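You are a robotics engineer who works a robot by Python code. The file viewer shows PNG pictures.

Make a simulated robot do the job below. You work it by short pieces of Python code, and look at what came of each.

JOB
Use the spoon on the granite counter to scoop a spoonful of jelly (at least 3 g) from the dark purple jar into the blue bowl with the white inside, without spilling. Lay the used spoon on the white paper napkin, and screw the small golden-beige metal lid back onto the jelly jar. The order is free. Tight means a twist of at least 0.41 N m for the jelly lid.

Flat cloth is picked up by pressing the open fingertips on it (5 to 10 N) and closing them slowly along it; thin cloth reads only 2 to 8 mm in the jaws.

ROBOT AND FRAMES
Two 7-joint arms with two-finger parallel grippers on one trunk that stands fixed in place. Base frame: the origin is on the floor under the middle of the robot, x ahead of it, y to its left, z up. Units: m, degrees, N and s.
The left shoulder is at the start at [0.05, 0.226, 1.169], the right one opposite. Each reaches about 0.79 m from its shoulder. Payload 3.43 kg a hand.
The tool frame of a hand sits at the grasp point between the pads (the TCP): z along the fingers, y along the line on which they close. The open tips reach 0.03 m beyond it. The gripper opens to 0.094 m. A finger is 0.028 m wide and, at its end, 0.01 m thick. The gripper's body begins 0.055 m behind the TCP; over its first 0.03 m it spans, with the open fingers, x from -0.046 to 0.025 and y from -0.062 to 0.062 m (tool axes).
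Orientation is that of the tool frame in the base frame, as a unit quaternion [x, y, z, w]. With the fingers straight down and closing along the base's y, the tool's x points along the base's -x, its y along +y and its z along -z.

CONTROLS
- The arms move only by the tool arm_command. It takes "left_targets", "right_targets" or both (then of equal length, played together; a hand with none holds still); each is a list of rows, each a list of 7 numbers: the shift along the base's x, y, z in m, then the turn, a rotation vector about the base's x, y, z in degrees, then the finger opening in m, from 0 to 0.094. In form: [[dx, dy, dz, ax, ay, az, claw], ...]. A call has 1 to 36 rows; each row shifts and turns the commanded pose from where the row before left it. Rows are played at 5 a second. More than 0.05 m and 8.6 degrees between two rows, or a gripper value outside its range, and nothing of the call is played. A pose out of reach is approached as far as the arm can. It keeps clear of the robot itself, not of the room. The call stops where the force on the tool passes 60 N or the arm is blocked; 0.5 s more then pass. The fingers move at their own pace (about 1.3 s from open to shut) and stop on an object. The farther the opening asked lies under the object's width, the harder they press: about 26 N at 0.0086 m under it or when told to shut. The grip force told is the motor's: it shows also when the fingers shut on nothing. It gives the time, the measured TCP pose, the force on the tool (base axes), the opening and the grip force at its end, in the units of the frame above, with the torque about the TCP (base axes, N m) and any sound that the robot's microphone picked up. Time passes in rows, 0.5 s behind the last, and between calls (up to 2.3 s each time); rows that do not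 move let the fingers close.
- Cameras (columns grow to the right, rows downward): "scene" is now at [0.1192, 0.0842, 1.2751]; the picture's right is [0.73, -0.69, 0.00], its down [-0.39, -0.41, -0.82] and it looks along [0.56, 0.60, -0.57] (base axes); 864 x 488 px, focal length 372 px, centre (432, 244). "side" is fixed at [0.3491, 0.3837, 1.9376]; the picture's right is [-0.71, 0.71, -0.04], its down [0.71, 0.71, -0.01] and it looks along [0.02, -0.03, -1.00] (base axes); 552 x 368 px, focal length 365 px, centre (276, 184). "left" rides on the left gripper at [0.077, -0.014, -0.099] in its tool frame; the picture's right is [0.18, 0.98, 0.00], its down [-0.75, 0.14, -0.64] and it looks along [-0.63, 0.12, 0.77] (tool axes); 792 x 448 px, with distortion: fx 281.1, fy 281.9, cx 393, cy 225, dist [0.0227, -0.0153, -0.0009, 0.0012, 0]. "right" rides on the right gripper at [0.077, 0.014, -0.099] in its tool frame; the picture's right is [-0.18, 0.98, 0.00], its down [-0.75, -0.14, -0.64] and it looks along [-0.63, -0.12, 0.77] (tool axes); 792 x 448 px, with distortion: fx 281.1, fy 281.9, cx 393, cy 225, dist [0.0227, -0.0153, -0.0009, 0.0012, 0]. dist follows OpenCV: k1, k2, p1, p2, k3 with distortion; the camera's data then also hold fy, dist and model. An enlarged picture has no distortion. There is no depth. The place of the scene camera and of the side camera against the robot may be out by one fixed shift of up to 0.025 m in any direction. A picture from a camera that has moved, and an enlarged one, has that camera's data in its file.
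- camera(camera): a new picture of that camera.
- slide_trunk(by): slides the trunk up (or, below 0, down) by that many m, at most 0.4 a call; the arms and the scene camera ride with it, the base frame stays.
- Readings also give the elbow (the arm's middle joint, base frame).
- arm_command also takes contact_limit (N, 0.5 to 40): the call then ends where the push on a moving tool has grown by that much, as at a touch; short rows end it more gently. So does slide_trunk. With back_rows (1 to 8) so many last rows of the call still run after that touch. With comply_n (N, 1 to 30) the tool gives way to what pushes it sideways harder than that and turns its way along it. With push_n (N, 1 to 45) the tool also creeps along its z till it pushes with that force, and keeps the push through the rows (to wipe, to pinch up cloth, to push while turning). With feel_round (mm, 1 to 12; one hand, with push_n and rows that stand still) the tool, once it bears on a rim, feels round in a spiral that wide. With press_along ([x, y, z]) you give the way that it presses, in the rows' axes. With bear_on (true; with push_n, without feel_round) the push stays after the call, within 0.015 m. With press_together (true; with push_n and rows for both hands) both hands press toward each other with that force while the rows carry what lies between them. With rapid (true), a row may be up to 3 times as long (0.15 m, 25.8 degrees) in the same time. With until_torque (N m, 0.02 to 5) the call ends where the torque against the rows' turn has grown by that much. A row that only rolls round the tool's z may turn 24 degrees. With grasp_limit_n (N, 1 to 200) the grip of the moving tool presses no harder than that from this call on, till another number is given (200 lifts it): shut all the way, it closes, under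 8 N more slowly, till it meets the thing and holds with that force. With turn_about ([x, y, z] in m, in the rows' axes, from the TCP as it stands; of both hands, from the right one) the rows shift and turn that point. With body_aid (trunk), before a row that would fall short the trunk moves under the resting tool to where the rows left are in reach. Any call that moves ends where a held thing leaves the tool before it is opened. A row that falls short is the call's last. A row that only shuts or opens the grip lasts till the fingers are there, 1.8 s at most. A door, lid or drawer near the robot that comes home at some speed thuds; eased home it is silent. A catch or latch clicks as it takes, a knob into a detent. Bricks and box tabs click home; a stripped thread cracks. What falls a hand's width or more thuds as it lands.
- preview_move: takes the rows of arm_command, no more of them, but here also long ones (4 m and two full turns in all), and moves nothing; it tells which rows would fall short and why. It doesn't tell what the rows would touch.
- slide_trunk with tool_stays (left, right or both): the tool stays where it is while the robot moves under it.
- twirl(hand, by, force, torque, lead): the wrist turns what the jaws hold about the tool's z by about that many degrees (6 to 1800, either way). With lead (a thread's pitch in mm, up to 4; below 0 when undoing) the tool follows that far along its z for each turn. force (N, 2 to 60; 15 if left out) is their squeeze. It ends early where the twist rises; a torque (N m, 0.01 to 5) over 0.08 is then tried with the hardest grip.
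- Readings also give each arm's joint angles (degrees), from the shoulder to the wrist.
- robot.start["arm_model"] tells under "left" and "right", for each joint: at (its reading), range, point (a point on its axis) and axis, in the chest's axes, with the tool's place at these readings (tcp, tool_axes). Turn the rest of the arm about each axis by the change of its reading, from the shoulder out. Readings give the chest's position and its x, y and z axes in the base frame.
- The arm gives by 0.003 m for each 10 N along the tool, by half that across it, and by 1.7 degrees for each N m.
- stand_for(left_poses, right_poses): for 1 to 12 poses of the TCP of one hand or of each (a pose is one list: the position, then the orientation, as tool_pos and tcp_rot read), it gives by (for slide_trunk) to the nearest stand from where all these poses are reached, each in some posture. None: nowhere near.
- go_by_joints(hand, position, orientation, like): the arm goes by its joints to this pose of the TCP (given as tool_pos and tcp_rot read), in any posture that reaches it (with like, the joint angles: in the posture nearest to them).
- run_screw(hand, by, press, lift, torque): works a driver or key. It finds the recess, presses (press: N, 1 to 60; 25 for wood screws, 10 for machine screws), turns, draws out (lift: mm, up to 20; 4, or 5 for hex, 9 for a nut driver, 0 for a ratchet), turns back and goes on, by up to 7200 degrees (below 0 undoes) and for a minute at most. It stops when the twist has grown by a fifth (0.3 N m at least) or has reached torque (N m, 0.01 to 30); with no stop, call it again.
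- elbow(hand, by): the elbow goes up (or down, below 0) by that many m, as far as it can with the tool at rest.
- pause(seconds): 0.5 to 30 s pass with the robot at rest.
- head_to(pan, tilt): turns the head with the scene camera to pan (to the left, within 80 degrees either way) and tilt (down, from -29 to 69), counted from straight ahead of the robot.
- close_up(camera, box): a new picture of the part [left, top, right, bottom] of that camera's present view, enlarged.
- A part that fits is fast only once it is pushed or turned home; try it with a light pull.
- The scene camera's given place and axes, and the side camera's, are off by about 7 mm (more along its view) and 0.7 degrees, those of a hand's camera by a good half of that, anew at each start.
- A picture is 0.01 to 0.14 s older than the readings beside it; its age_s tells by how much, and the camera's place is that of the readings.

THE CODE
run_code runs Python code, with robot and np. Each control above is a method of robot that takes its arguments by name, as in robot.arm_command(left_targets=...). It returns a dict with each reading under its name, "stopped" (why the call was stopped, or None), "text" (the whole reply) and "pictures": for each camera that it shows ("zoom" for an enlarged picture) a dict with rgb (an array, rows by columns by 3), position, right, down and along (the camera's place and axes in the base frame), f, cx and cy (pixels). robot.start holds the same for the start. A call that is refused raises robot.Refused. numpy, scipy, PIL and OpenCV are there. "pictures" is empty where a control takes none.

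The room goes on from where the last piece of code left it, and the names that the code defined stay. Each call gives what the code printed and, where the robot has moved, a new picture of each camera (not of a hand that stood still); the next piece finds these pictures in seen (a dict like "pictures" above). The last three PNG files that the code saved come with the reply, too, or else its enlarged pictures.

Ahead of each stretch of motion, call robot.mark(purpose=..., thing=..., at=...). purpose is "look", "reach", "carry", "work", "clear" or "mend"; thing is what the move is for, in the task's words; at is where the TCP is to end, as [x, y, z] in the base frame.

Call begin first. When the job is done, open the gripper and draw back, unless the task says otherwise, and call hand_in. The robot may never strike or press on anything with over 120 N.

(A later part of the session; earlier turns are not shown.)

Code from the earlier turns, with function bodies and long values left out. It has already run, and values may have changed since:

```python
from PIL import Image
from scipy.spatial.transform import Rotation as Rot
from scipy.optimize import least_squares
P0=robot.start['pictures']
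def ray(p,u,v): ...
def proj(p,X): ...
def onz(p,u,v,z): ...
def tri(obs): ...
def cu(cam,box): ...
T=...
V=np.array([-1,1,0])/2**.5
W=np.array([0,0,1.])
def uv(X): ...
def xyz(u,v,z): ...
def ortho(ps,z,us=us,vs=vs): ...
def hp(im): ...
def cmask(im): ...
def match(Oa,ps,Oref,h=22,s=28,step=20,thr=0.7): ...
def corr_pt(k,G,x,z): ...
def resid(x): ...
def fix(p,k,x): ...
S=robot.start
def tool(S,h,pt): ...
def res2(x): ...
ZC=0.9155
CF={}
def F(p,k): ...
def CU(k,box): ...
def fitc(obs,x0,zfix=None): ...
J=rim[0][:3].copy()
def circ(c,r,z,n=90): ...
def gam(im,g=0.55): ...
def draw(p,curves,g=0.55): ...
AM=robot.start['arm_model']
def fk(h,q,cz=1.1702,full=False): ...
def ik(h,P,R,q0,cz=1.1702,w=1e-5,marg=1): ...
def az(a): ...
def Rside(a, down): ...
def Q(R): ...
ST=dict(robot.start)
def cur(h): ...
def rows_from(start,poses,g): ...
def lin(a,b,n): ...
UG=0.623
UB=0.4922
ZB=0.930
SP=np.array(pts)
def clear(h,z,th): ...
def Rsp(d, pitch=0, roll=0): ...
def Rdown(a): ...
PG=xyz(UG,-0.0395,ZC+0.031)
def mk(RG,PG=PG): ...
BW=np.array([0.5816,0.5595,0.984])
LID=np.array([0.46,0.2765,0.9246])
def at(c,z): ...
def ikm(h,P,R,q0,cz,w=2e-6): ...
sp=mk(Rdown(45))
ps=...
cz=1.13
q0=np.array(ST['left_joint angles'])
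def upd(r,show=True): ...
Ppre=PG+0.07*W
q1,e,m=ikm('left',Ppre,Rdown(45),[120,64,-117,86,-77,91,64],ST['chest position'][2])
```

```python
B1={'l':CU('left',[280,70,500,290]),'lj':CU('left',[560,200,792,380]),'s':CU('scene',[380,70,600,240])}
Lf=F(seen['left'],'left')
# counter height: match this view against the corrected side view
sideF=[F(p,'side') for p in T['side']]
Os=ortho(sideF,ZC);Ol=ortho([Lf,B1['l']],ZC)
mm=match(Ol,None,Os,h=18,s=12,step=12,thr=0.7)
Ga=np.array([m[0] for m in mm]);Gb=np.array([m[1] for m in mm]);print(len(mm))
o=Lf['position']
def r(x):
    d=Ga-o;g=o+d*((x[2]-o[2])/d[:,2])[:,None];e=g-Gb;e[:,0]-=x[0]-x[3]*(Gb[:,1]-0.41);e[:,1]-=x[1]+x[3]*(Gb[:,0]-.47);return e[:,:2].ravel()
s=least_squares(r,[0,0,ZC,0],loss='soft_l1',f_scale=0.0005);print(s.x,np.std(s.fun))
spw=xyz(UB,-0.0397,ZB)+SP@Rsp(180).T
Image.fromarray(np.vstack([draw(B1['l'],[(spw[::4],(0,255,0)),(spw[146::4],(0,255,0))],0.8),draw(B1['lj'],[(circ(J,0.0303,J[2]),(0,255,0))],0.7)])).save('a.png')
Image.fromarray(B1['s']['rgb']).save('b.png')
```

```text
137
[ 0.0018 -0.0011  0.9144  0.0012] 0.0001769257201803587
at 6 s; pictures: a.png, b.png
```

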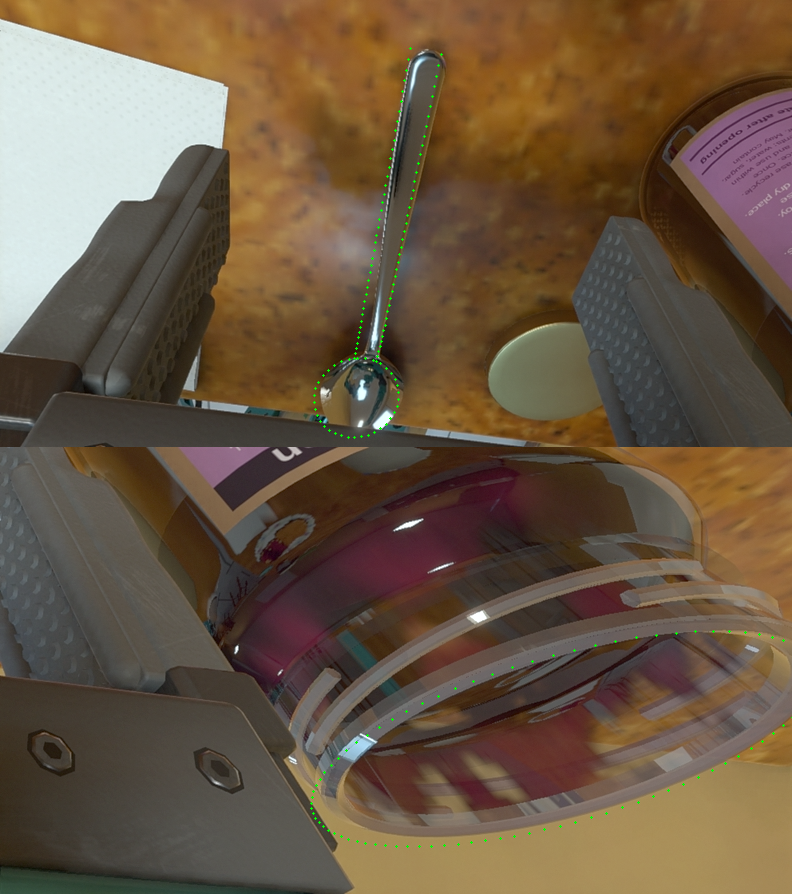

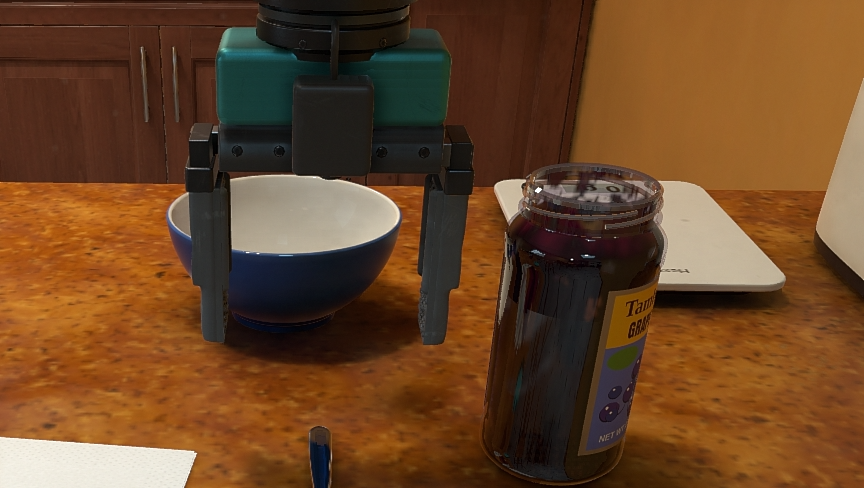

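```python
def brief(r,hs=('left','right')):
    upd(r,False);print('t',r['time_s'],'stopped',r['stopped'],'chest',r['chest position'][2])
    for h in hs:
        print(h,uv(np.array(r[h+'_tool_pos'])),'F',r[h+'_ft_force'],'T',r[h+'_ft_torque'],'gap',r[h+'_finger_gap'],r[h+'_finger_force'],r[h+'_joint angles'])
    for l in r['text'].split('\n'):
        if not l.startswith(('left_','right_','time_s','trunk tr','chest','head')):print('  >',l)
    return r
def path(a,b,ts):
    rv=Rot.from_matrix(b[1]@a[1].T).as_rotvec()
    return [(a[0]+(b[0]-a[0])*t,Rot.from_rotvec(rv*t).as_matrix()@a[1]) for t in ts]
ZC=0.9146
PG=xyz(UG,-0.0410,ZC+0.0305)
robot.mark(purpose='reach',thing='spoon',at=PG.tolist())
ps=path(cur('left'),(PG,Rdown(45)),[.15,.35,.55,.72,.85,.93,.97,1])
brief(robot.arm_command(left_targets=rows_from(cur('left'),ps,[.08,.065,.05,.04,.03,.03,.03,.03]),contact_limit=6),['left'])
B2={'l':CU('left',[290,80,500,280]),'s':CU('scene',[410,190,500,300]),'r':CU('right',[600,70,740,190])}
```

```text
t 9.3 stopped None chest 1.1213
left [ 0.6213 -0.042   0.9456] F [-0.1, 0.7, -0.1] T [0.03, -0.03, -0.01] gap 0.0301 0.0 [110.3, 65.2, -114.8, 87.5, -81.3, 84.4, 64.8]
  > left joints allow a turn about the tool's z of: [230.0, -110.0]
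at 9 s; pictures: scene, left, side, 055_zoom.png, 056_zoom.png, 057_zoom.png
```

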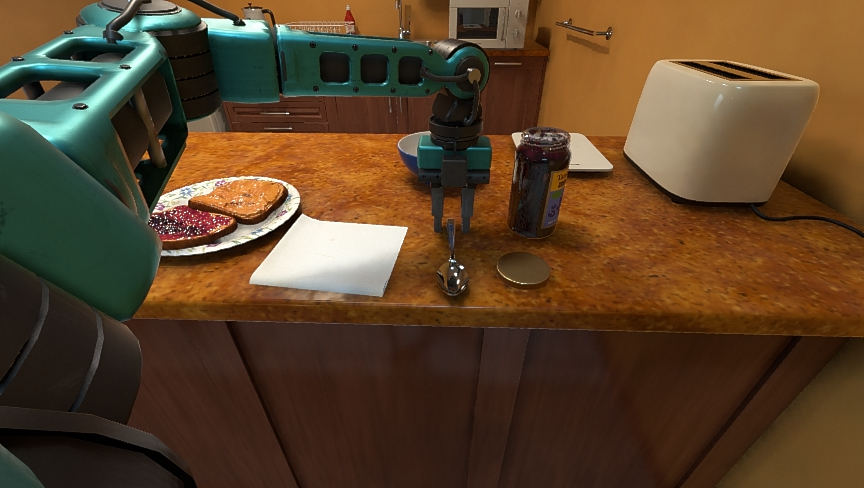

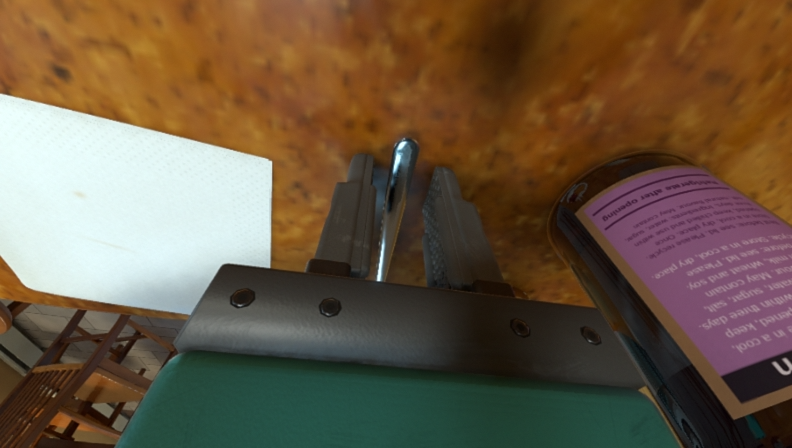

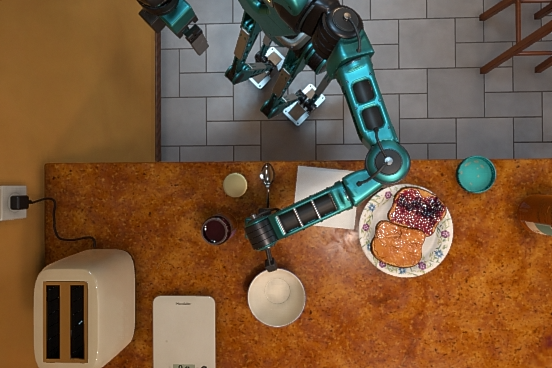

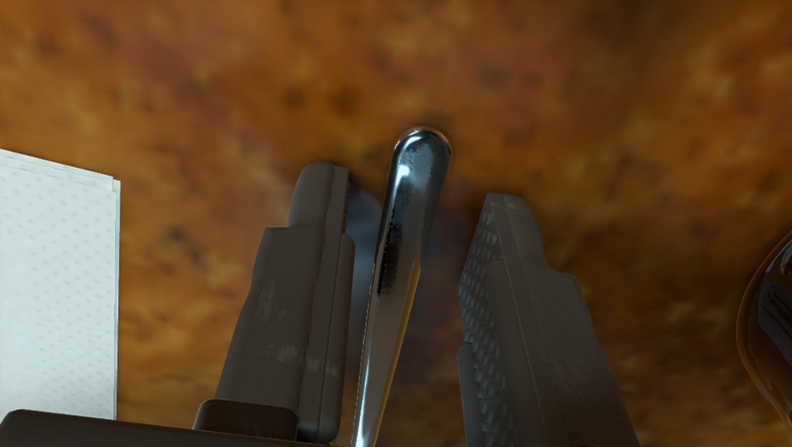

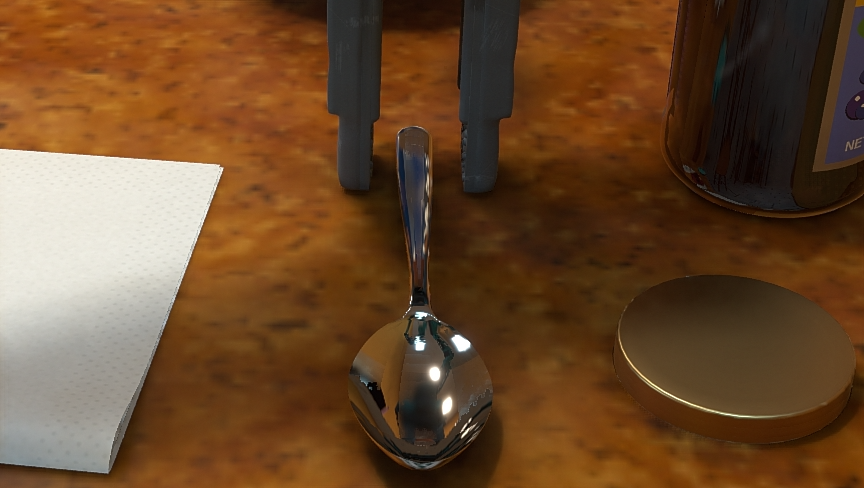

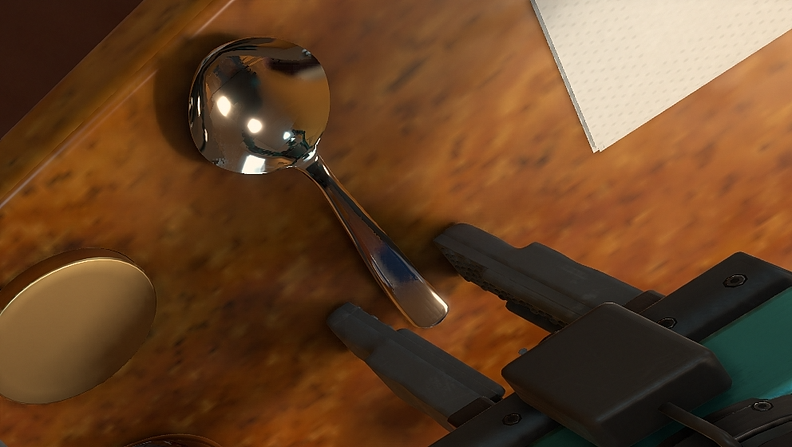

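```python
print(uv(onz(B2['s'],357,190,0.9155)),uv(onz(B2['s'],479,192,0.9155)))
X,e=tri([(B2['s'],369,189),(B2['r'],435,238)]);print(uv(X),e)
X,e=tri([(B2['s'],223,166),(B2['r'],596,153)]);print('napkin',uv(X),e)
d=0.001*V-0.0004*W
brief(robot.arm_command(left_targets=[d.tolist()+[0,0,0,0.02],[0,0,0,0,0,0,0.0]]),['left'])
B3={'l':CU('left',[290,80,500,280]),'s':CU('scene',[410,190,500,300]),'r':CU('right',[600,70,740,190])}
GR=cur('left')
```

```text
[ 0.6124 -0.0201  0.9155] [ 0.6125 -0.061   0.9155]
[ 0.5991 -0.0244  0.9242] [0.0002, 0.0002]
napkin [0.6159 0.0249 0.9216] [0.0003, 0.0003]
t 10.1 stopped None chest 1.1213
left [ 0.6244 -0.0397  0.9442] F [0.1, 0.4, -0.1] T [0.02, 0.01, -0.01] gap 0.0115 25.7 [110.3, 65.4, -114.8, 87.6, -81.4, 84.4, 64.7]
  > left joints allow a turn about the tool's z of: [230.0, -110.0]
at 10 s; pictures: scene, left, side, 060_zoom.png, 061_zoom.png, 062_zoom.png
```

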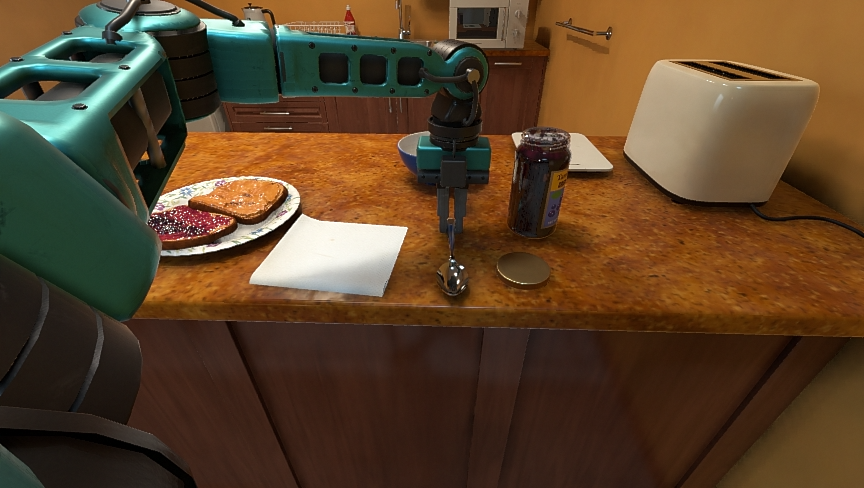

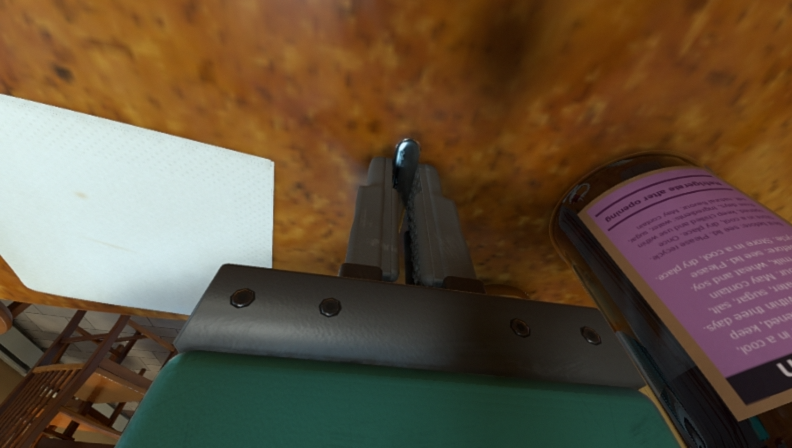

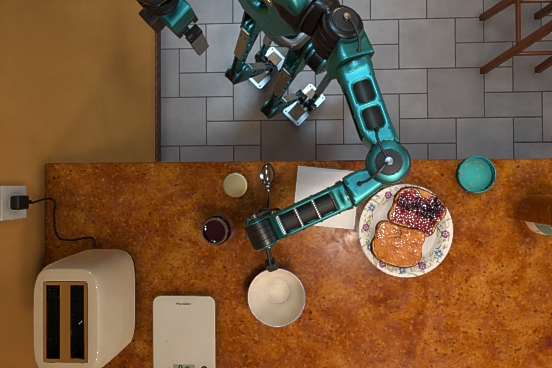

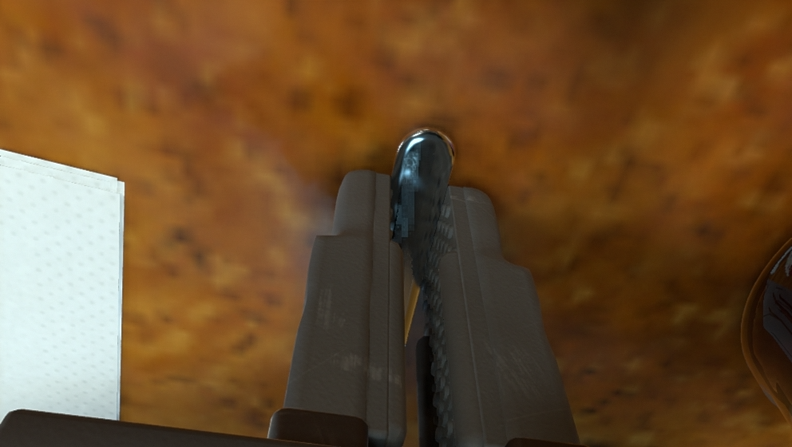

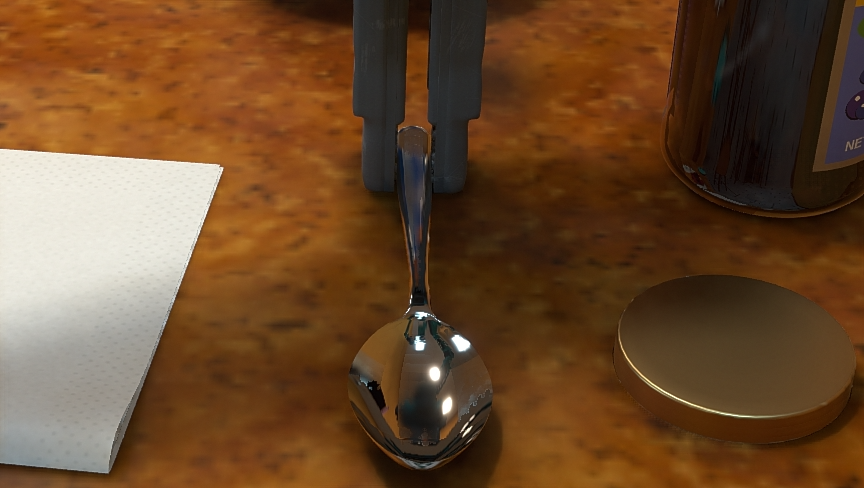

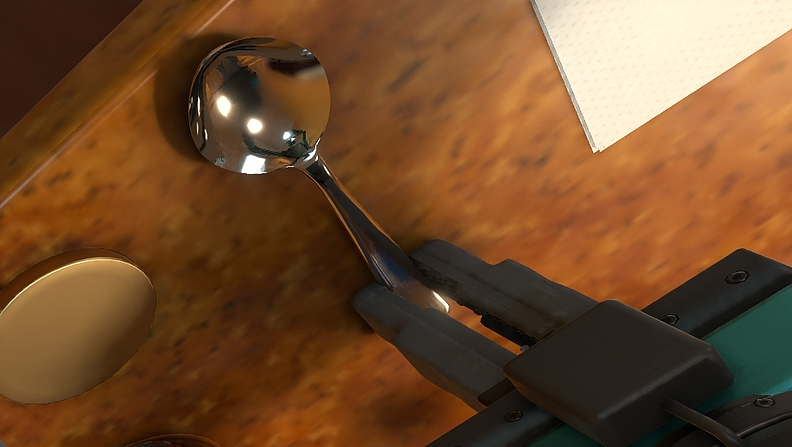

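```python
CMD={'left':(xyz(0.6232,-0.0398,0.9450),Rdown(45)),'right':(np.array([0.2828,0.0146,1.2172]),Rdown(180))}
ZB=0.9295
sp=mk(Rdown(45),CMD['left'][0])
J=xyz(0.6298,-0.1605,1.059)
def ss(t,a=0,b=1): t=np.clip((t-a)/(b-a),0,1);return t*t*(3-2*t)
B_T=Rdown(45).T@(xyz(UB,-0.0397,ZB)-CMD['left'][0]);R_T=Rdown(45).T@Rsp(180)
def spoon_pts(P,R): return P+(B_T+SP@R_T.T)@R.T
DS=55
def hj(h,z,d=None): return at(J,z)+h*az(45+(DS if d is None else d))
Pe,Re=sp(hj(0.003,1.108),DS,82)
N=30;L=[];Rr=[]
RJ=Rside(60,5);PJ=at(J,1.002)-0.014*RJ[:,2]
rv=Rot.from_matrix(RJ@CMD['right'][1].T).as_rotvec();print(np.degrees(np.linalg.norm(rv)))
def tz(t,a,b,e=0.25): # trapezoid speed
    t=np.clip((t-a)/(b-a),0,1);v=1/(1-e)
    return v*t*t/(2*e) if t<e else (1-v*(1-t)**2/(2*e) if t>1-e else v*(t-e/2))
for t in np.arange(1,N+1)/N:
    P0_=CMD['left'][0];P=P0_+(Pe-P0_)*ss(t,0.3,1);P[2]=P0_[2]+(Pe[2]-P0_[2])*tz(t,0,0.85)
    R=Rsp(180+(DS-180)*tz(t,0.12,0.95),82*tz(t,0.22,1))@R_T.T
    L.append((P,R))
    s_=tz(t,0,1,0.3);a=CMD['right'][0];c=PJ-0.22*RJ[:,2];c2=PJ-0.12*RJ[:,2]
    Pr=(1-s_)**3*a+3*(1-s_)**2*s_*c+3*(1-s_)*s_**2*c2+s_**3*PJ
    Rr.append((Pr,Rot.from_rotvec(rv*tz(t,0,0.75,0.15)).as_matrix()@CMD['right'][1]))
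    w=spoon_pts(P,R);dj=np.hypot(np.maximum(np.linalg.norm(w[:,:2]-J[:2],axis=1)-0.037,0),np.maximum(w[:,2]-J[2],0)).min()
    print(uv(P),'tip',uv(w[0]),round(dj,3),'| R',uv(Pr),uv(Rr[-1][1][:,2]))
lr=rows_from(CMD['left'],L,0.0);rr=rows_from(CMD['right'],Rr,0.094)
def mx(rows):a=np.array(rows);return np.linalg.norm(a[:,:3],axis=1).max(),np.linalg.norm(a[:,3:6],axis=1).max()
print(mx(lr),mx(rr),robot.preview_move(left_targets=lr,right_targets=rr)['text'])
```

```text
136.73663017286884
[ 0.6232 -0.0398  0.9462] tip [ 0.461  -0.0397  0.9282] 0.079 | R [ 0.2118 -0.1899  1.2157] [ 0.0036  0.013  -0.9999]
[ 0.6232 -0.0398  0.9498] tip [ 0.461  -0.0397  0.9318] 0.079 | R [ 0.2164 -0.1906  1.2111] [ 0.0152  0.0515 -0.9986]
[ 0.6232 -0.0398  0.9559] tip [ 0.461  -0.0397  0.9379] 0.079 | R [ 0.224  -0.1918  1.2036] [ 0.0378  0.1145 -0.9927]
[ 0.6232 -0.0398  0.9643] tip [ 0.461  -0.0395  0.9464] 0.079 | R [ 0.2345 -0.1933  1.1934] [ 0.0735  0.1944 -0.9782]
[ 0.6232 -0.0398  0.9752] tip [ 0.461  -0.0367  0.9572] 0.079 | R [ 0.2476 -0.1951  1.1809] [ 0.1162  0.2711 -0.9555]
[ 0.6232 -0.0398  0.9885] tip [ 0.4612 -0.0309  0.9705] 0.078 | R [ 0.2633 -0.1971  1.1664] [ 0.1646  0.3415 -0.9253]
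[ 0.6232 -0.0398  1.0038] tip [ 0.462  -0.0221  0.9856] 0.077 | R [ 0.2812 -0.199   1.1504] [ 0.2179  0.4047 -0.8881]
[ 0.6232 -0.0398  1.0192] tip [ 0.4639 -0.0104  0.999 ] 0.076 | R [ 0.3011 -0.2008  1.1333] [ 0.2753  0.4595 -0.8444]
[ 0.6232 -0.0398  1.0346] tip [0.4679 0.0039 1.0101] 0.073 | R [ 0.3229 -0.2024  1.1158] [ 0.336   0.5052 -0.7949]
[ 0.6232 -0.0406  1.05  ] tip [0.4747 0.0195 1.019 ] 0.069 | R [ 0.3449 -0.2034  1.0991] [ 0.3989  0.541  -0.7404]
[ 0.6234 -0.0429  1.0655] tip [0.4846 0.0332 1.0258] 0.063 | R [ 0.366  -0.2038  1.0842] [ 0.4632  0.5663 -0.6817]
[ 0.6236 -0.0465  1.0809] tip [0.4971 0.0435 1.0305] 0.056 | R [ 0.3863 -0.2036  1.0711] [ 0.5277  0.5809 -0.6198]
[ 0.6238 -0.0513  1.0963] tip [0.5121 0.0498 1.0337] 0.05 | R [ 0.4058 -0.203   1.0597] [ 0.5915  0.5844 -0.5555]
[ 0.6241 -0.057   1.1117] tip [0.5286 0.0522 1.037 ] 0.051 | R [ 0.4247 -0.2018  1.0497] [ 0.6536  0.5768 -0.49  ]
[ 0.6245 -0.0637  1.1271] tip [0.5461 0.0505 1.0409] 0.059 | R [ 0.4429 -0.2002  1.0411] [ 0.7131  0.5583 -0.4241]
[ 0.6249 -0.0711  1.1426] tip [0.5638 0.0449 1.0453] 0.072 | R [ 0.4606 -0.1981  1.0337] [ 0.7689  0.529  -0.359 ]
[ 0.6253 -0.079   1.158 ] tip [0.5812 0.0355 1.0504] 0.082 | R [ 0.4778 -0.1957  1.0275] [ 0.8203  0.4895 -0.2957]
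[ 0.6258 -0.0872  1.1734] tip [0.5976 0.0227 1.0561] 0.091 | R [ 0.4946 -0.1929  1.0223] [ 0.8665  0.4404 -0.2351]
[ 0.6263 -0.0958  1.1888] tip [0.6124 0.0069 1.0627] 0.096 | R [ 0.5112 -0.1898  1.018 ] [ 0.9066  0.3825 -0.1781]
[ 0.6267 -0.1044  1.2033] tip [ 0.6251 -0.0114  1.0692] 0.085 | R [ 0.5275 -0.1864  1.0145] [ 0.9367  0.3244 -0.1315]
[ 0.6272 -0.1129  1.2154] tip [ 0.6353 -0.0316  1.0741] 0.072 | R [ 0.5436 -0.1828  1.0116] [ 0.9538  0.2824 -0.1025]
[ 0.6276 -0.1212  1.2251] tip [ 0.6427 -0.0529  1.0776] 0.059 | R [ 0.5588 -0.1791  1.0093] [ 0.9614  0.2606 -0.0888]
[ 0.6281 -0.1291  1.2323] tip [ 0.6467 -0.0745  1.0797] 0.046 | R [ 0.5721 -0.1758  1.0076] [ 0.9623  0.2578 -0.0872]
[ 0.6285 -0.1364  1.2372] tip [ 0.647  -0.0953  1.0803] 0.034 | R [ 0.5838 -0.1728  1.0063] [ 0.9623  0.2578 -0.0872]
[ 0.6288 -0.1431  1.2396] tip [ 0.6446 -0.1142  1.0797] 0.024 | R [ 0.5936 -0.1702  1.0053] [ 0.9623  0.2578 -0.0872]
[ 0.6292 -0.1489  1.2399] tip [ 0.6412 -0.1295  1.0783] 0.019 | R [ 0.6018 -0.168   1.0046] [ 0.9623  0.2578 -0.0872]
[ 0.6294 -0.1537  1.2399] tip [ 0.6378 -0.1413  1.0774] 0.018 | R [ 0.6081 -0.1663  1.004 ] [ 0.9623  0.2578 -0.0872]
[ 0.6296 -0.1573  1.2399] tip [ 0.635  -0.1497  1.077 ] 0.018 | R [ 0.6127 -0.1651  1.0036] [ 0.9623  0.2578 -0.0872]
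[ 0.6297 -0.1596  1.2399] tip [ 0.6332 -0.1548  1.0768] 0.018 | R [ 0.6154 -0.1644  1.0033] [ 0.9623  0.2578 -0.0872]
[ 0.6298 -0.1603  1.2399] tip [ 0.6326 -0.1565  1.0768] 0.018 | R [ 0.6163 -0.1641  1.0032] [ 0.9623  0.2578 -0.0872]
(np.float64(0.017625062450558688), np.float64(8.161390798771405)) (np.float64(0.027995654493693678), np.float64(7.149627721457211)) every row is in reach
at 10 s; pictures: scene, side
```

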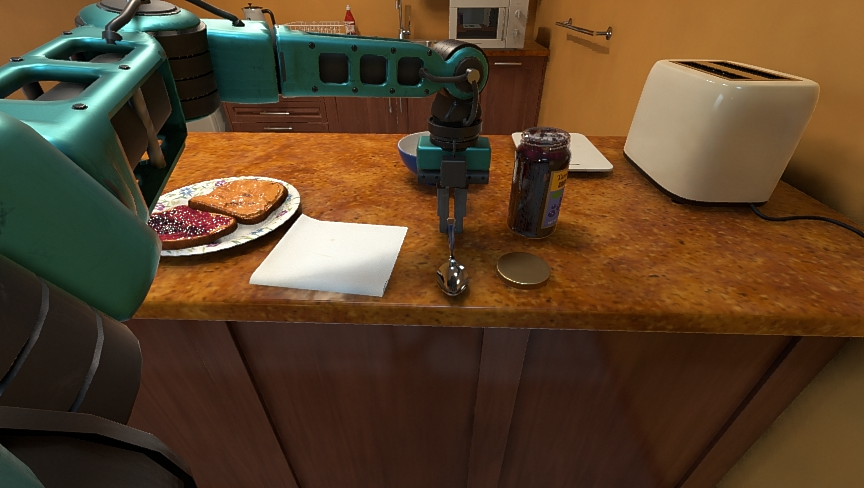

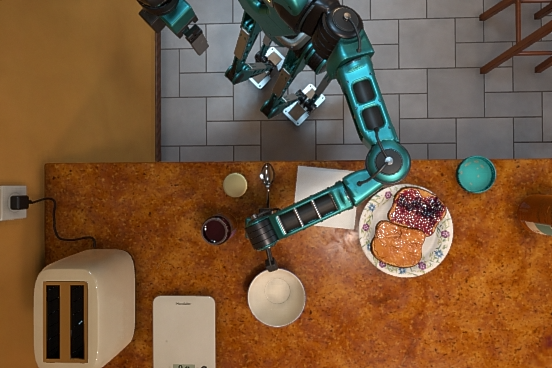

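```python
def run(L=None,gl=None,R=None,gr=None,**kw):
    a={}
    if L is not None:a['left_targets']=rows_from(CMD['left'],L,gl)
    if R is not None:a['right_targets']=rows_from(CMD['right'],R,gr)
    r=robot.arm_command(**a,**kw);brief(r)
    for h,p in(('left',L),('right',R)):
        if p is None:continue
        c=cur(h);print(h,'err',uv(c[0]-p[-1][0]),np.degrees(Rot.from_matrix(c[1]@p[-1][1].T).as_rotvec()).round(1))
        CMD[h]=p[-1] if r['stopped'] is None else c
    return r
robot.mark(purpose='carry',thing='spoon (the right hand comes to steady the jar)',at=Pe.tolist())
run(L,0.0,Rr,0.094)
B4={'l':CU('left',[290,80,500,280]),'s':CU('scene',[470,10,640,200]),'side':CU('side',[170,180,270,270])}
```

```text
t 16.6 stopped None chest 1.1188
left [ 0.6296 -0.1605  1.2406] F [-0.5, 0.5, -0.5] T [0.04, 0.03, -0.02] gap 0.0115 25.7 [103.0, 48.9, -78.8, 38.4, -18.5, 94.3, -70.7]
right [ 0.6163 -0.164   1.0047] F [1.2, -0.8, 0.4] T [-0.02, -0.03, 0.01] gap 0.0939 0.0 [67.5, -21.3, -72.8, 45.6, -145.1, 8.1, 22.6]
  > left joints allow a turn about the tool's z of: [100.0, -250.0]
  > right joints allow a turn about the tool's z of: [30.0, -220.0]
left err [-0.0002 -0.0002  0.0007] [ 0.2  0.1 -0. ]
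right err [-0.      0.0001  0.0015] [-0.   0.  -0.3]
at 17 s; pictures: scene, right, left, side, 067_zoom.png, 068_zoom.png, 069_zoom.png
```

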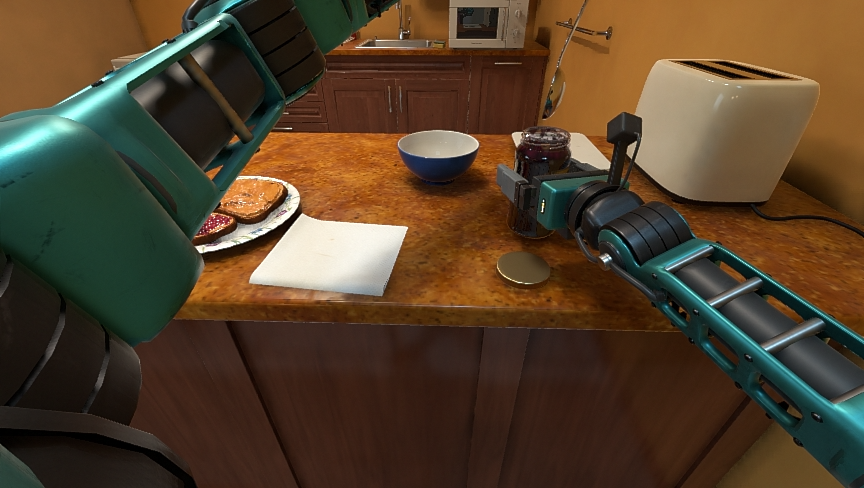

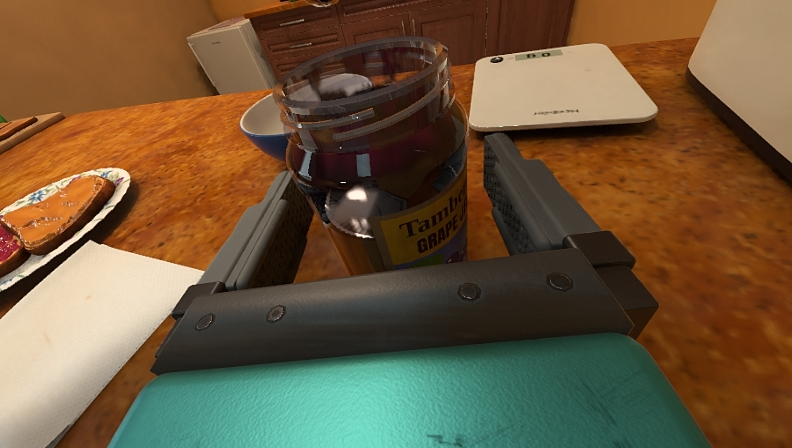

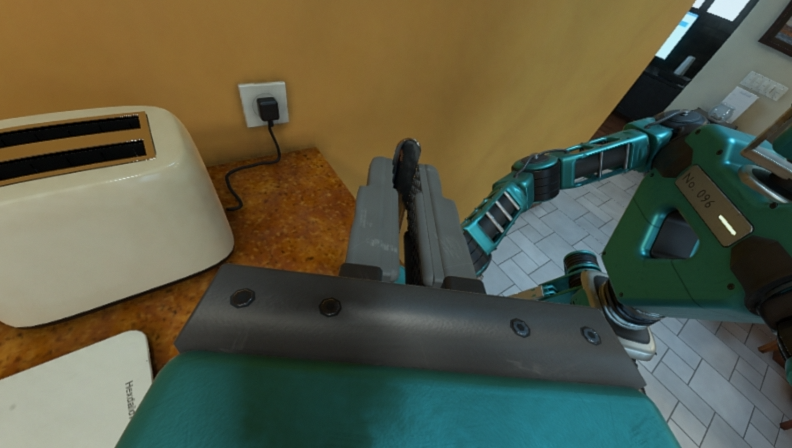

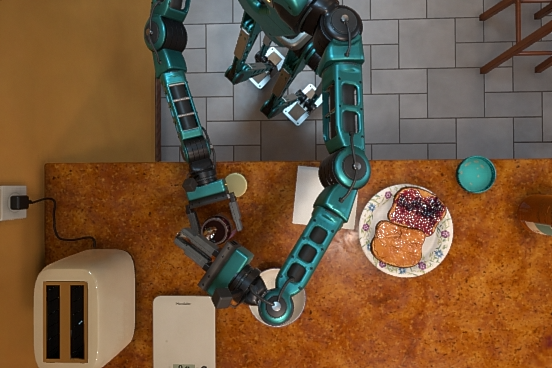

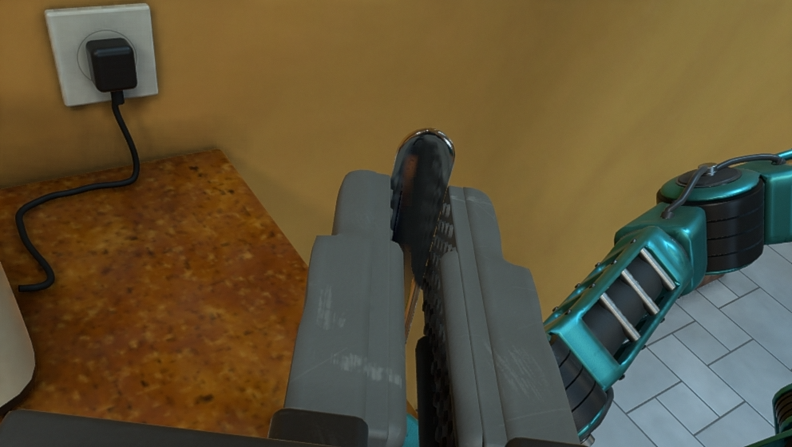

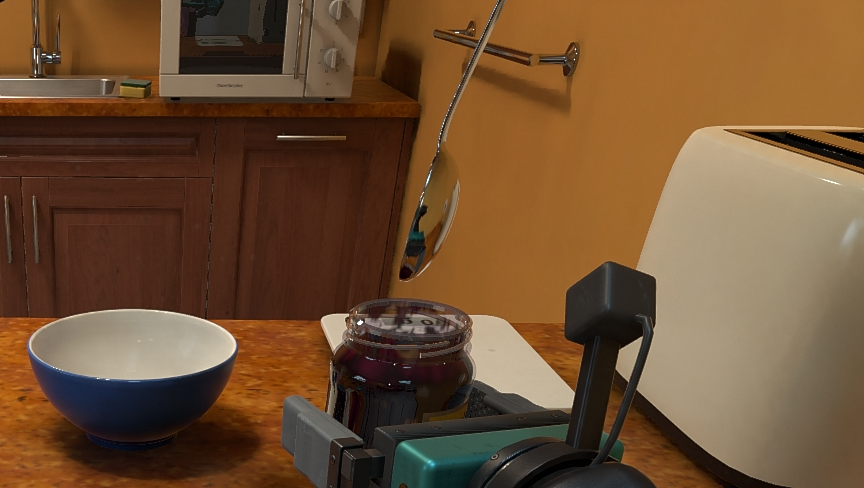

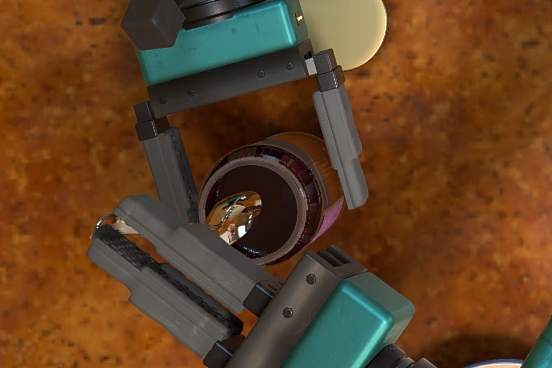

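```python
B4['r']=CU('right',[240,10,520,170]);B4['s2']=CU('scene',[500,50,600,160]);B4['side2']=CU('side',[190,205,245,255])
w=spoon_pts(*CMD['left'])
cs=[(w[:144:4],(0,255,0)),(w[[1,2,3,73,74,75]],(255,0,0)),(w[144::8],(0,255,0)),(circ(J,0.0303,J[2],40),(0,255,255))]
Image.fromarray(draw(B4['s2'],cs,0.8)).save('a.png')
Image.fromarray(draw(B4['r'],cs+[(circ(J,0.0265,J[2],40),(255,255,0))],0.7)).save('b.png')
Image.fromarray(draw(B4['side2'],cs,0.7)).save('c.png')
```

```text
at 17 s; pictures: a.png, b.png, c.png
```

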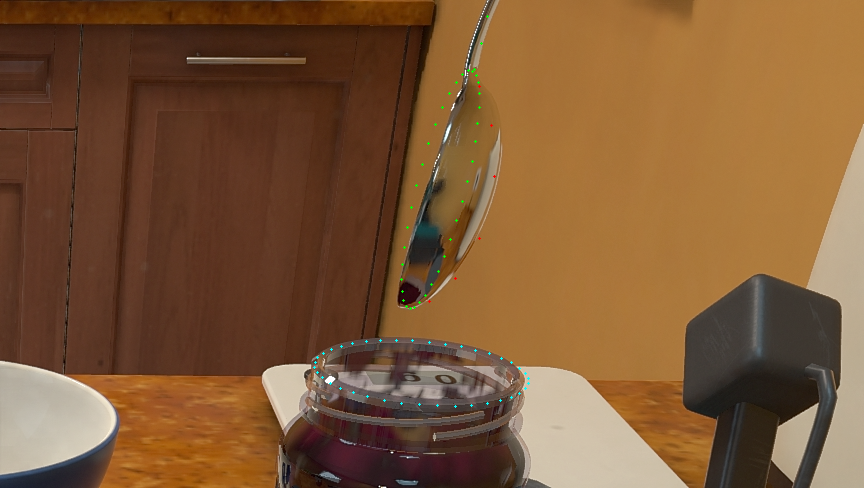

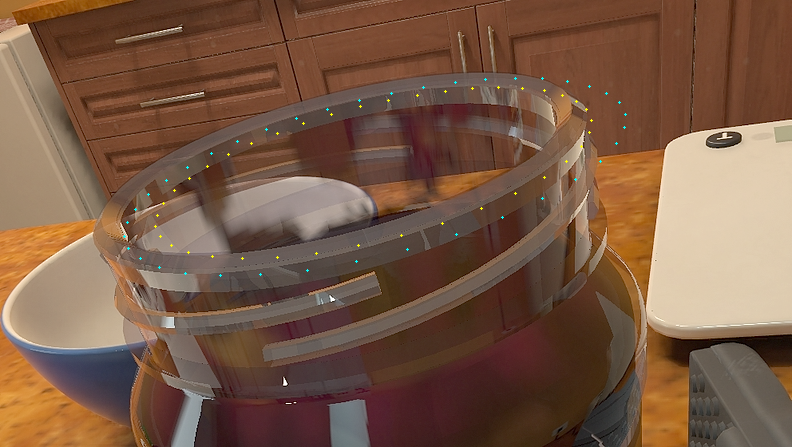

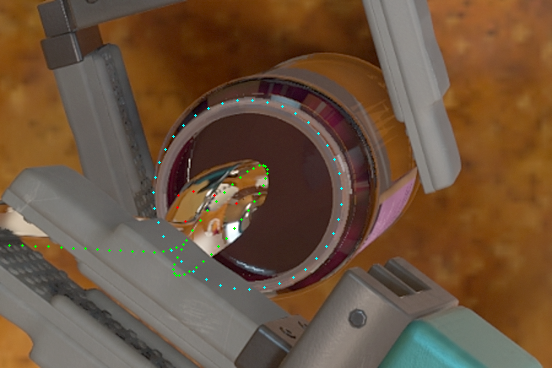

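```python
def fitc_r(obs,x0,rad):
    s=least_squares(lambda x:[np.linalg.norm(onz(p,u,v,x[2])[:2]-x[:2])-rad for p,pts in obs for u,v in pts],x0,x_scale=0.001);return s.x,np.std(s.fun)
o_r=(B4['r'],[(96,232),(170,157),(310,99),(480,72),(570,90),(586,112),(520,170),(400,222),(230,260),(140,259)])
c,e=fitc_r([o_r],J,0.0298);print(uv(c),e)
c,e=fitc_r([o_r],J,0.0303);print(uv(c),e)
P,R=cur('right');print('in tool',R.T@(c-P),'cam in tool',R.T@(seen['right']['position']-P))
o_s=(B4['s2'],[(312,362),(400,338),(524,380),(440,405)]);o_d=(B4['side2'],[(159,195),(252,98),(346,195),(252,289)])
c2=fitc([o_s,o_d],np.r_[J,.03]);print(uv(c2[0][:3]),c2)
X,e=tri([(B4['s2'],406,308),(B4['side2'],266,165)]);print('tip',uv(X),e,uv(w[0]))
# right finger tips as the side camera sees them
for sy in(1,-1):print(proj(B4['side2'],[CMD['right'][0]+RJ@[0.0136,sy*0.047,0.03],CMD['right'][0]+RJ@[0.0136,sy*0.047,-0.02]]))
for sy in(1,-1):print(proj(F(seen['right'],'right'),[P+R@[0.0136,sy*0.047,0.03]]))
```

```text
[ 0.6307 -0.1561  1.0603] 0.000502371440300372
[ 0.6324 -0.1554  1.0598] 0.0005108004913404457
in tool [ 0.0565 -0.0043  0.0129] cam in tool [ 0.0771  0.0126 -0.0974]
[ 0.6293 -0.159   1.0598] (array([0.5574, 0.3325, 1.0598, 0.0304]), np.float64(0.0004424184780217385))
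tip [ 0.6179 -0.1502  1.0806] [0.0001, 0.0001] [ 0.6326 -0.1565  1.0768]
[[155.336  263.622 ]
 [113.5175 122.2593]]
[[422.7121 191.099 ]
 [381.7762  48.9286]]
[[491.4692 135.2068]]
[[302.8734 169.3018]]
at 17 s; pictures: none, as the robot has not moved
```

```python
MOUNT={'left':np.array([0.077,-0.014,-0.099]),'right':np.array([0.077,0.014,-0.099])}
def Bm(p):return np.stack([p['right'],p['down'],p['along']],1)
RM={h:Rot.from_quat(S[h+'_tcp_rot']).as_matrix().T@Bm(P0[h]) for h in MOUNT}
def toolpose(p,h):
    R=Rot.from_matrix(Bm(p)@RM[h].T).as_matrix();return p['position']-R@MOUNT[h],R
CF_old=dict(CF)
def unF(q,k,CF=CF_old):
    B=Bm(q);R=Rot.from_rotvec(-B@CF[k][1]);p=dict(q)
    for a in('right','down','along'):p[a]=R.apply(q[a])
    p['position']=q['position']-Bm(p)@CF[k][0];return p
for b in(B1,B2,B3,B4):print(uv(toolpose(unF(b['l'],'left'),'left')[0]))
print('cmd',uv(CMD['left'][0]))
print(toolpose(P0['right'],'right')[0],toolpose(P0['left'],'left')[0])
for b in(B2,B3):print(toolpose(unF(b['r'],'right'),'right')[0])
print(uv(toolpose(seen['right'],'right')[0]),uv(CMD['right'][0]))
for b in(B1,B2,B3,B4):print(unF(b['s'],'scene')['position'])
```

```text
[ 0.6244 -0.0396  1.0162]
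[ 0.624  -0.0412  0.9463]
[ 0.6239 -0.0406  0.9447]
[ 0.6296 -0.1627  1.2411]
cmd [ 0.6298 -0.1603  1.2399]
[0.2832 0.0167 1.2679] [0.251  0.3234 1.198 ]
[0.281  0.0168 1.2176]
[0.281  0.0168 1.2177]
[ 0.6173 -0.162   1.0046] [ 0.6163 -0.1641  1.0032]
[0.1193 0.0843 1.226 ]
[0.1193 0.0843 1.226 ]
[0.1192 0.0843 1.226 ]
[0.1192 0.0843 1.2253]
at 17 s; pictures: none, as the robot has not moved
```

```python
MT={}
for h in MOUNT:
    p=F(P0[h],h);R=Rot.from_quat(S[h+'_tcp_rot']).as_matrix();MT[h]=(R.T@(p['position']-S[h+'_tool_pos']),R.T@Bm(p))
def FH(p,h,pose=None):
    P,R=CMD[h] if pose is None else pose;q=dict(p);q['position']=P+R@MT[h][0];B=R@MT[h][1]
    q['right'],q['down'],q['along']=B.T;return q
def CH(h,box,pose=None):return FH(cu(h,box),h,pose)
J=xyz(0.6296,-0.1594,1.0595)
SP[:144,2]-=0.003*(SP[:144,1]/0.02)**2
PJ=CMD['right'][0]-0.0013*RJ[:,1]
N=9;ts=[ss(t) for t in np.arange(1,N+1)/N]
L=path(CMD['left'],sp(hj(0.003,1.048),DS,82),ts)
Rr=path(CMD['right'],(PJ,RJ),[1]*N)
robot.mark(purpose='work',thing='jelly in the dark purple jar',at=sp(hj(0.003,0.975),DS,82)[0].tolist())
run(L,0.0,Rr,[.085,.078,.074,.07,.066,.06,.055,.055,.055])
def look_jar():
    b={'r':CH('right',[220,0,540,190]),'s':CU('scene',[490,70,620,200]),'d':CU('side',[190,205,245,255])}
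    w=spoon_pts(*CMD['left'])
    cs=[(w[:144:4],(0,255,0)),(w[[1,2,3,73,74,75]],(255,0,0)),(w[144::8],(0,255,0)),(circ(J,0.0303,J[2],40),(0,255,255))]
    for k,n in zip('srd','abc'):Image.fromarray(draw(b[k],cs,0.75)).save(n+'.png')
    return b
B5=look_jar()
```

```text
t 18.5 stopped None chest 1.1188
left [ 0.6288 -0.159   1.1796] F [-0.8, 0.7, -0.3] T [0.01, 0.0, -0.02] gap 0.0115 26.5 [94.7, 53.7, -77.6, 46.7, -17.5, 89.9, -76.2]
right [ 0.6163 -0.1632  1.0026] F [-0.1, -0.7, 0.7] T [0.01, 0.02, -0.03] gap 0.0726 24.8 [67.5, -21.1, -72.8, 45.9, -144.9, 8.1, 22.5]
  > left joints allow a turn about the tool's z of: [100.0, -260.0]
  > right joints allow a turn about the tool's z of: [30.0, -220.0]
left err [-0.0008  0.0002 -0.0003] [ 0.2  0.1 -0. ]
right err [ 0.0003 -0.0003 -0.0006] [-0.   0.2 -0.1]
at 19 s; pictures: scene, right, left, side, a.png, b.png, c.png
```

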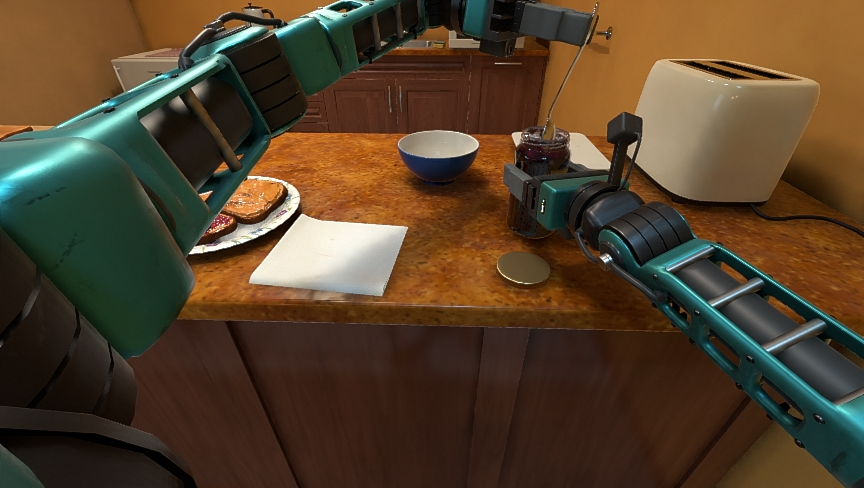

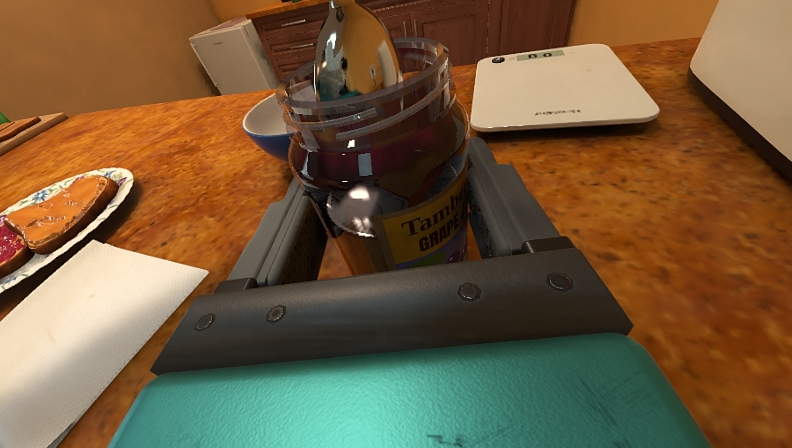

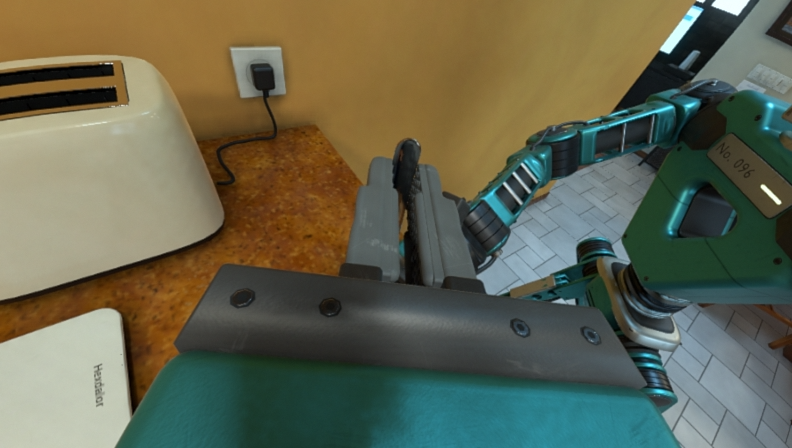

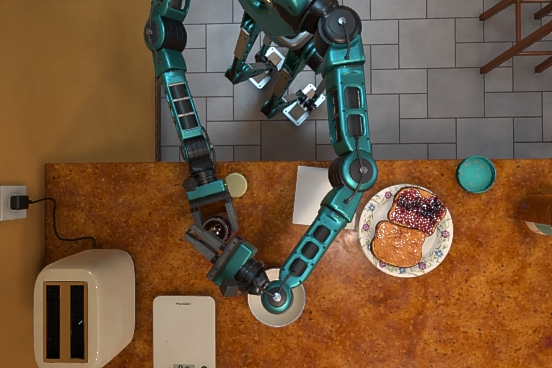

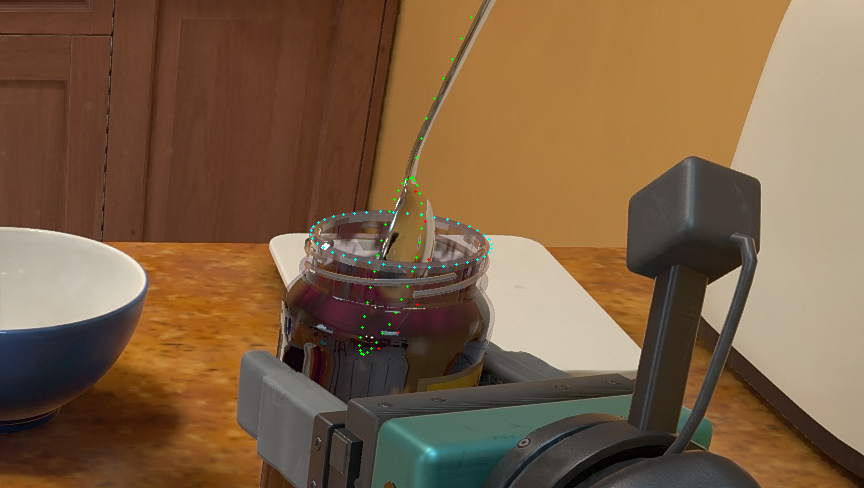

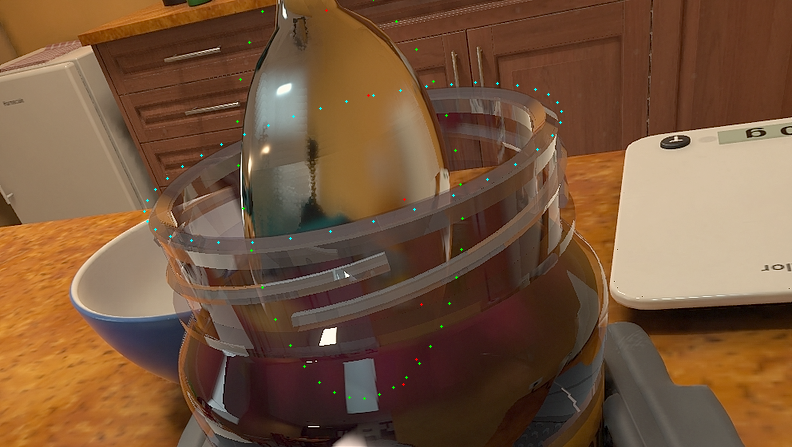

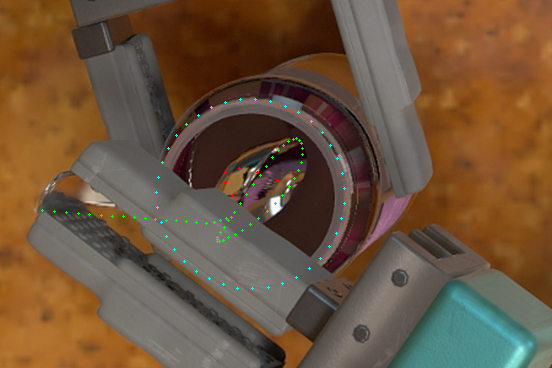

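```python
N=12
L=[sp(hj(0.003+0.003*t,1.048-0.074*t),DS,82-2*t) for t in [tz(t,0,1,0.15) for t in np.arange(1,N+1)/N]]
run(L,0.0,contact_limit=4)
B6=look_jar()
B6['l']=CH('left',[290,80,500,280])
Image.fromarray(np.hstack([B4['l']['rgb'][:,250:600],B6['l']['rgb'][:,250:600]])).save('c.png')
```

```text
t 22.1 stopped None chest 1.1185
left [ 0.6293 -0.1604  1.1044] F [0.1, 0.6, -0.8] T [-0.02, -0.01, 0.01] gap 0.0116 25.6 [87.4, 56.1, -80.8, 50.6, -15.4, 86.6, -85.0]
right [ 0.6163 -0.1632  1.0026] F [-1.2, -0.1, -0.1] T [0.04, 0.03, -0.02] gap 0.0726 24.3 [67.5, -21.1, -72.8, 45.9, -144.8, 8.1, 22.5]
  > left joints allow a turn about the tool's z of: [90.0, -270.0]
left err [ 0.0006  0.0001 -0.0013] [-0.5 -0.3  0.1]
at 22 s; pictures: scene, left, side, a.png, b.png, c.png
```

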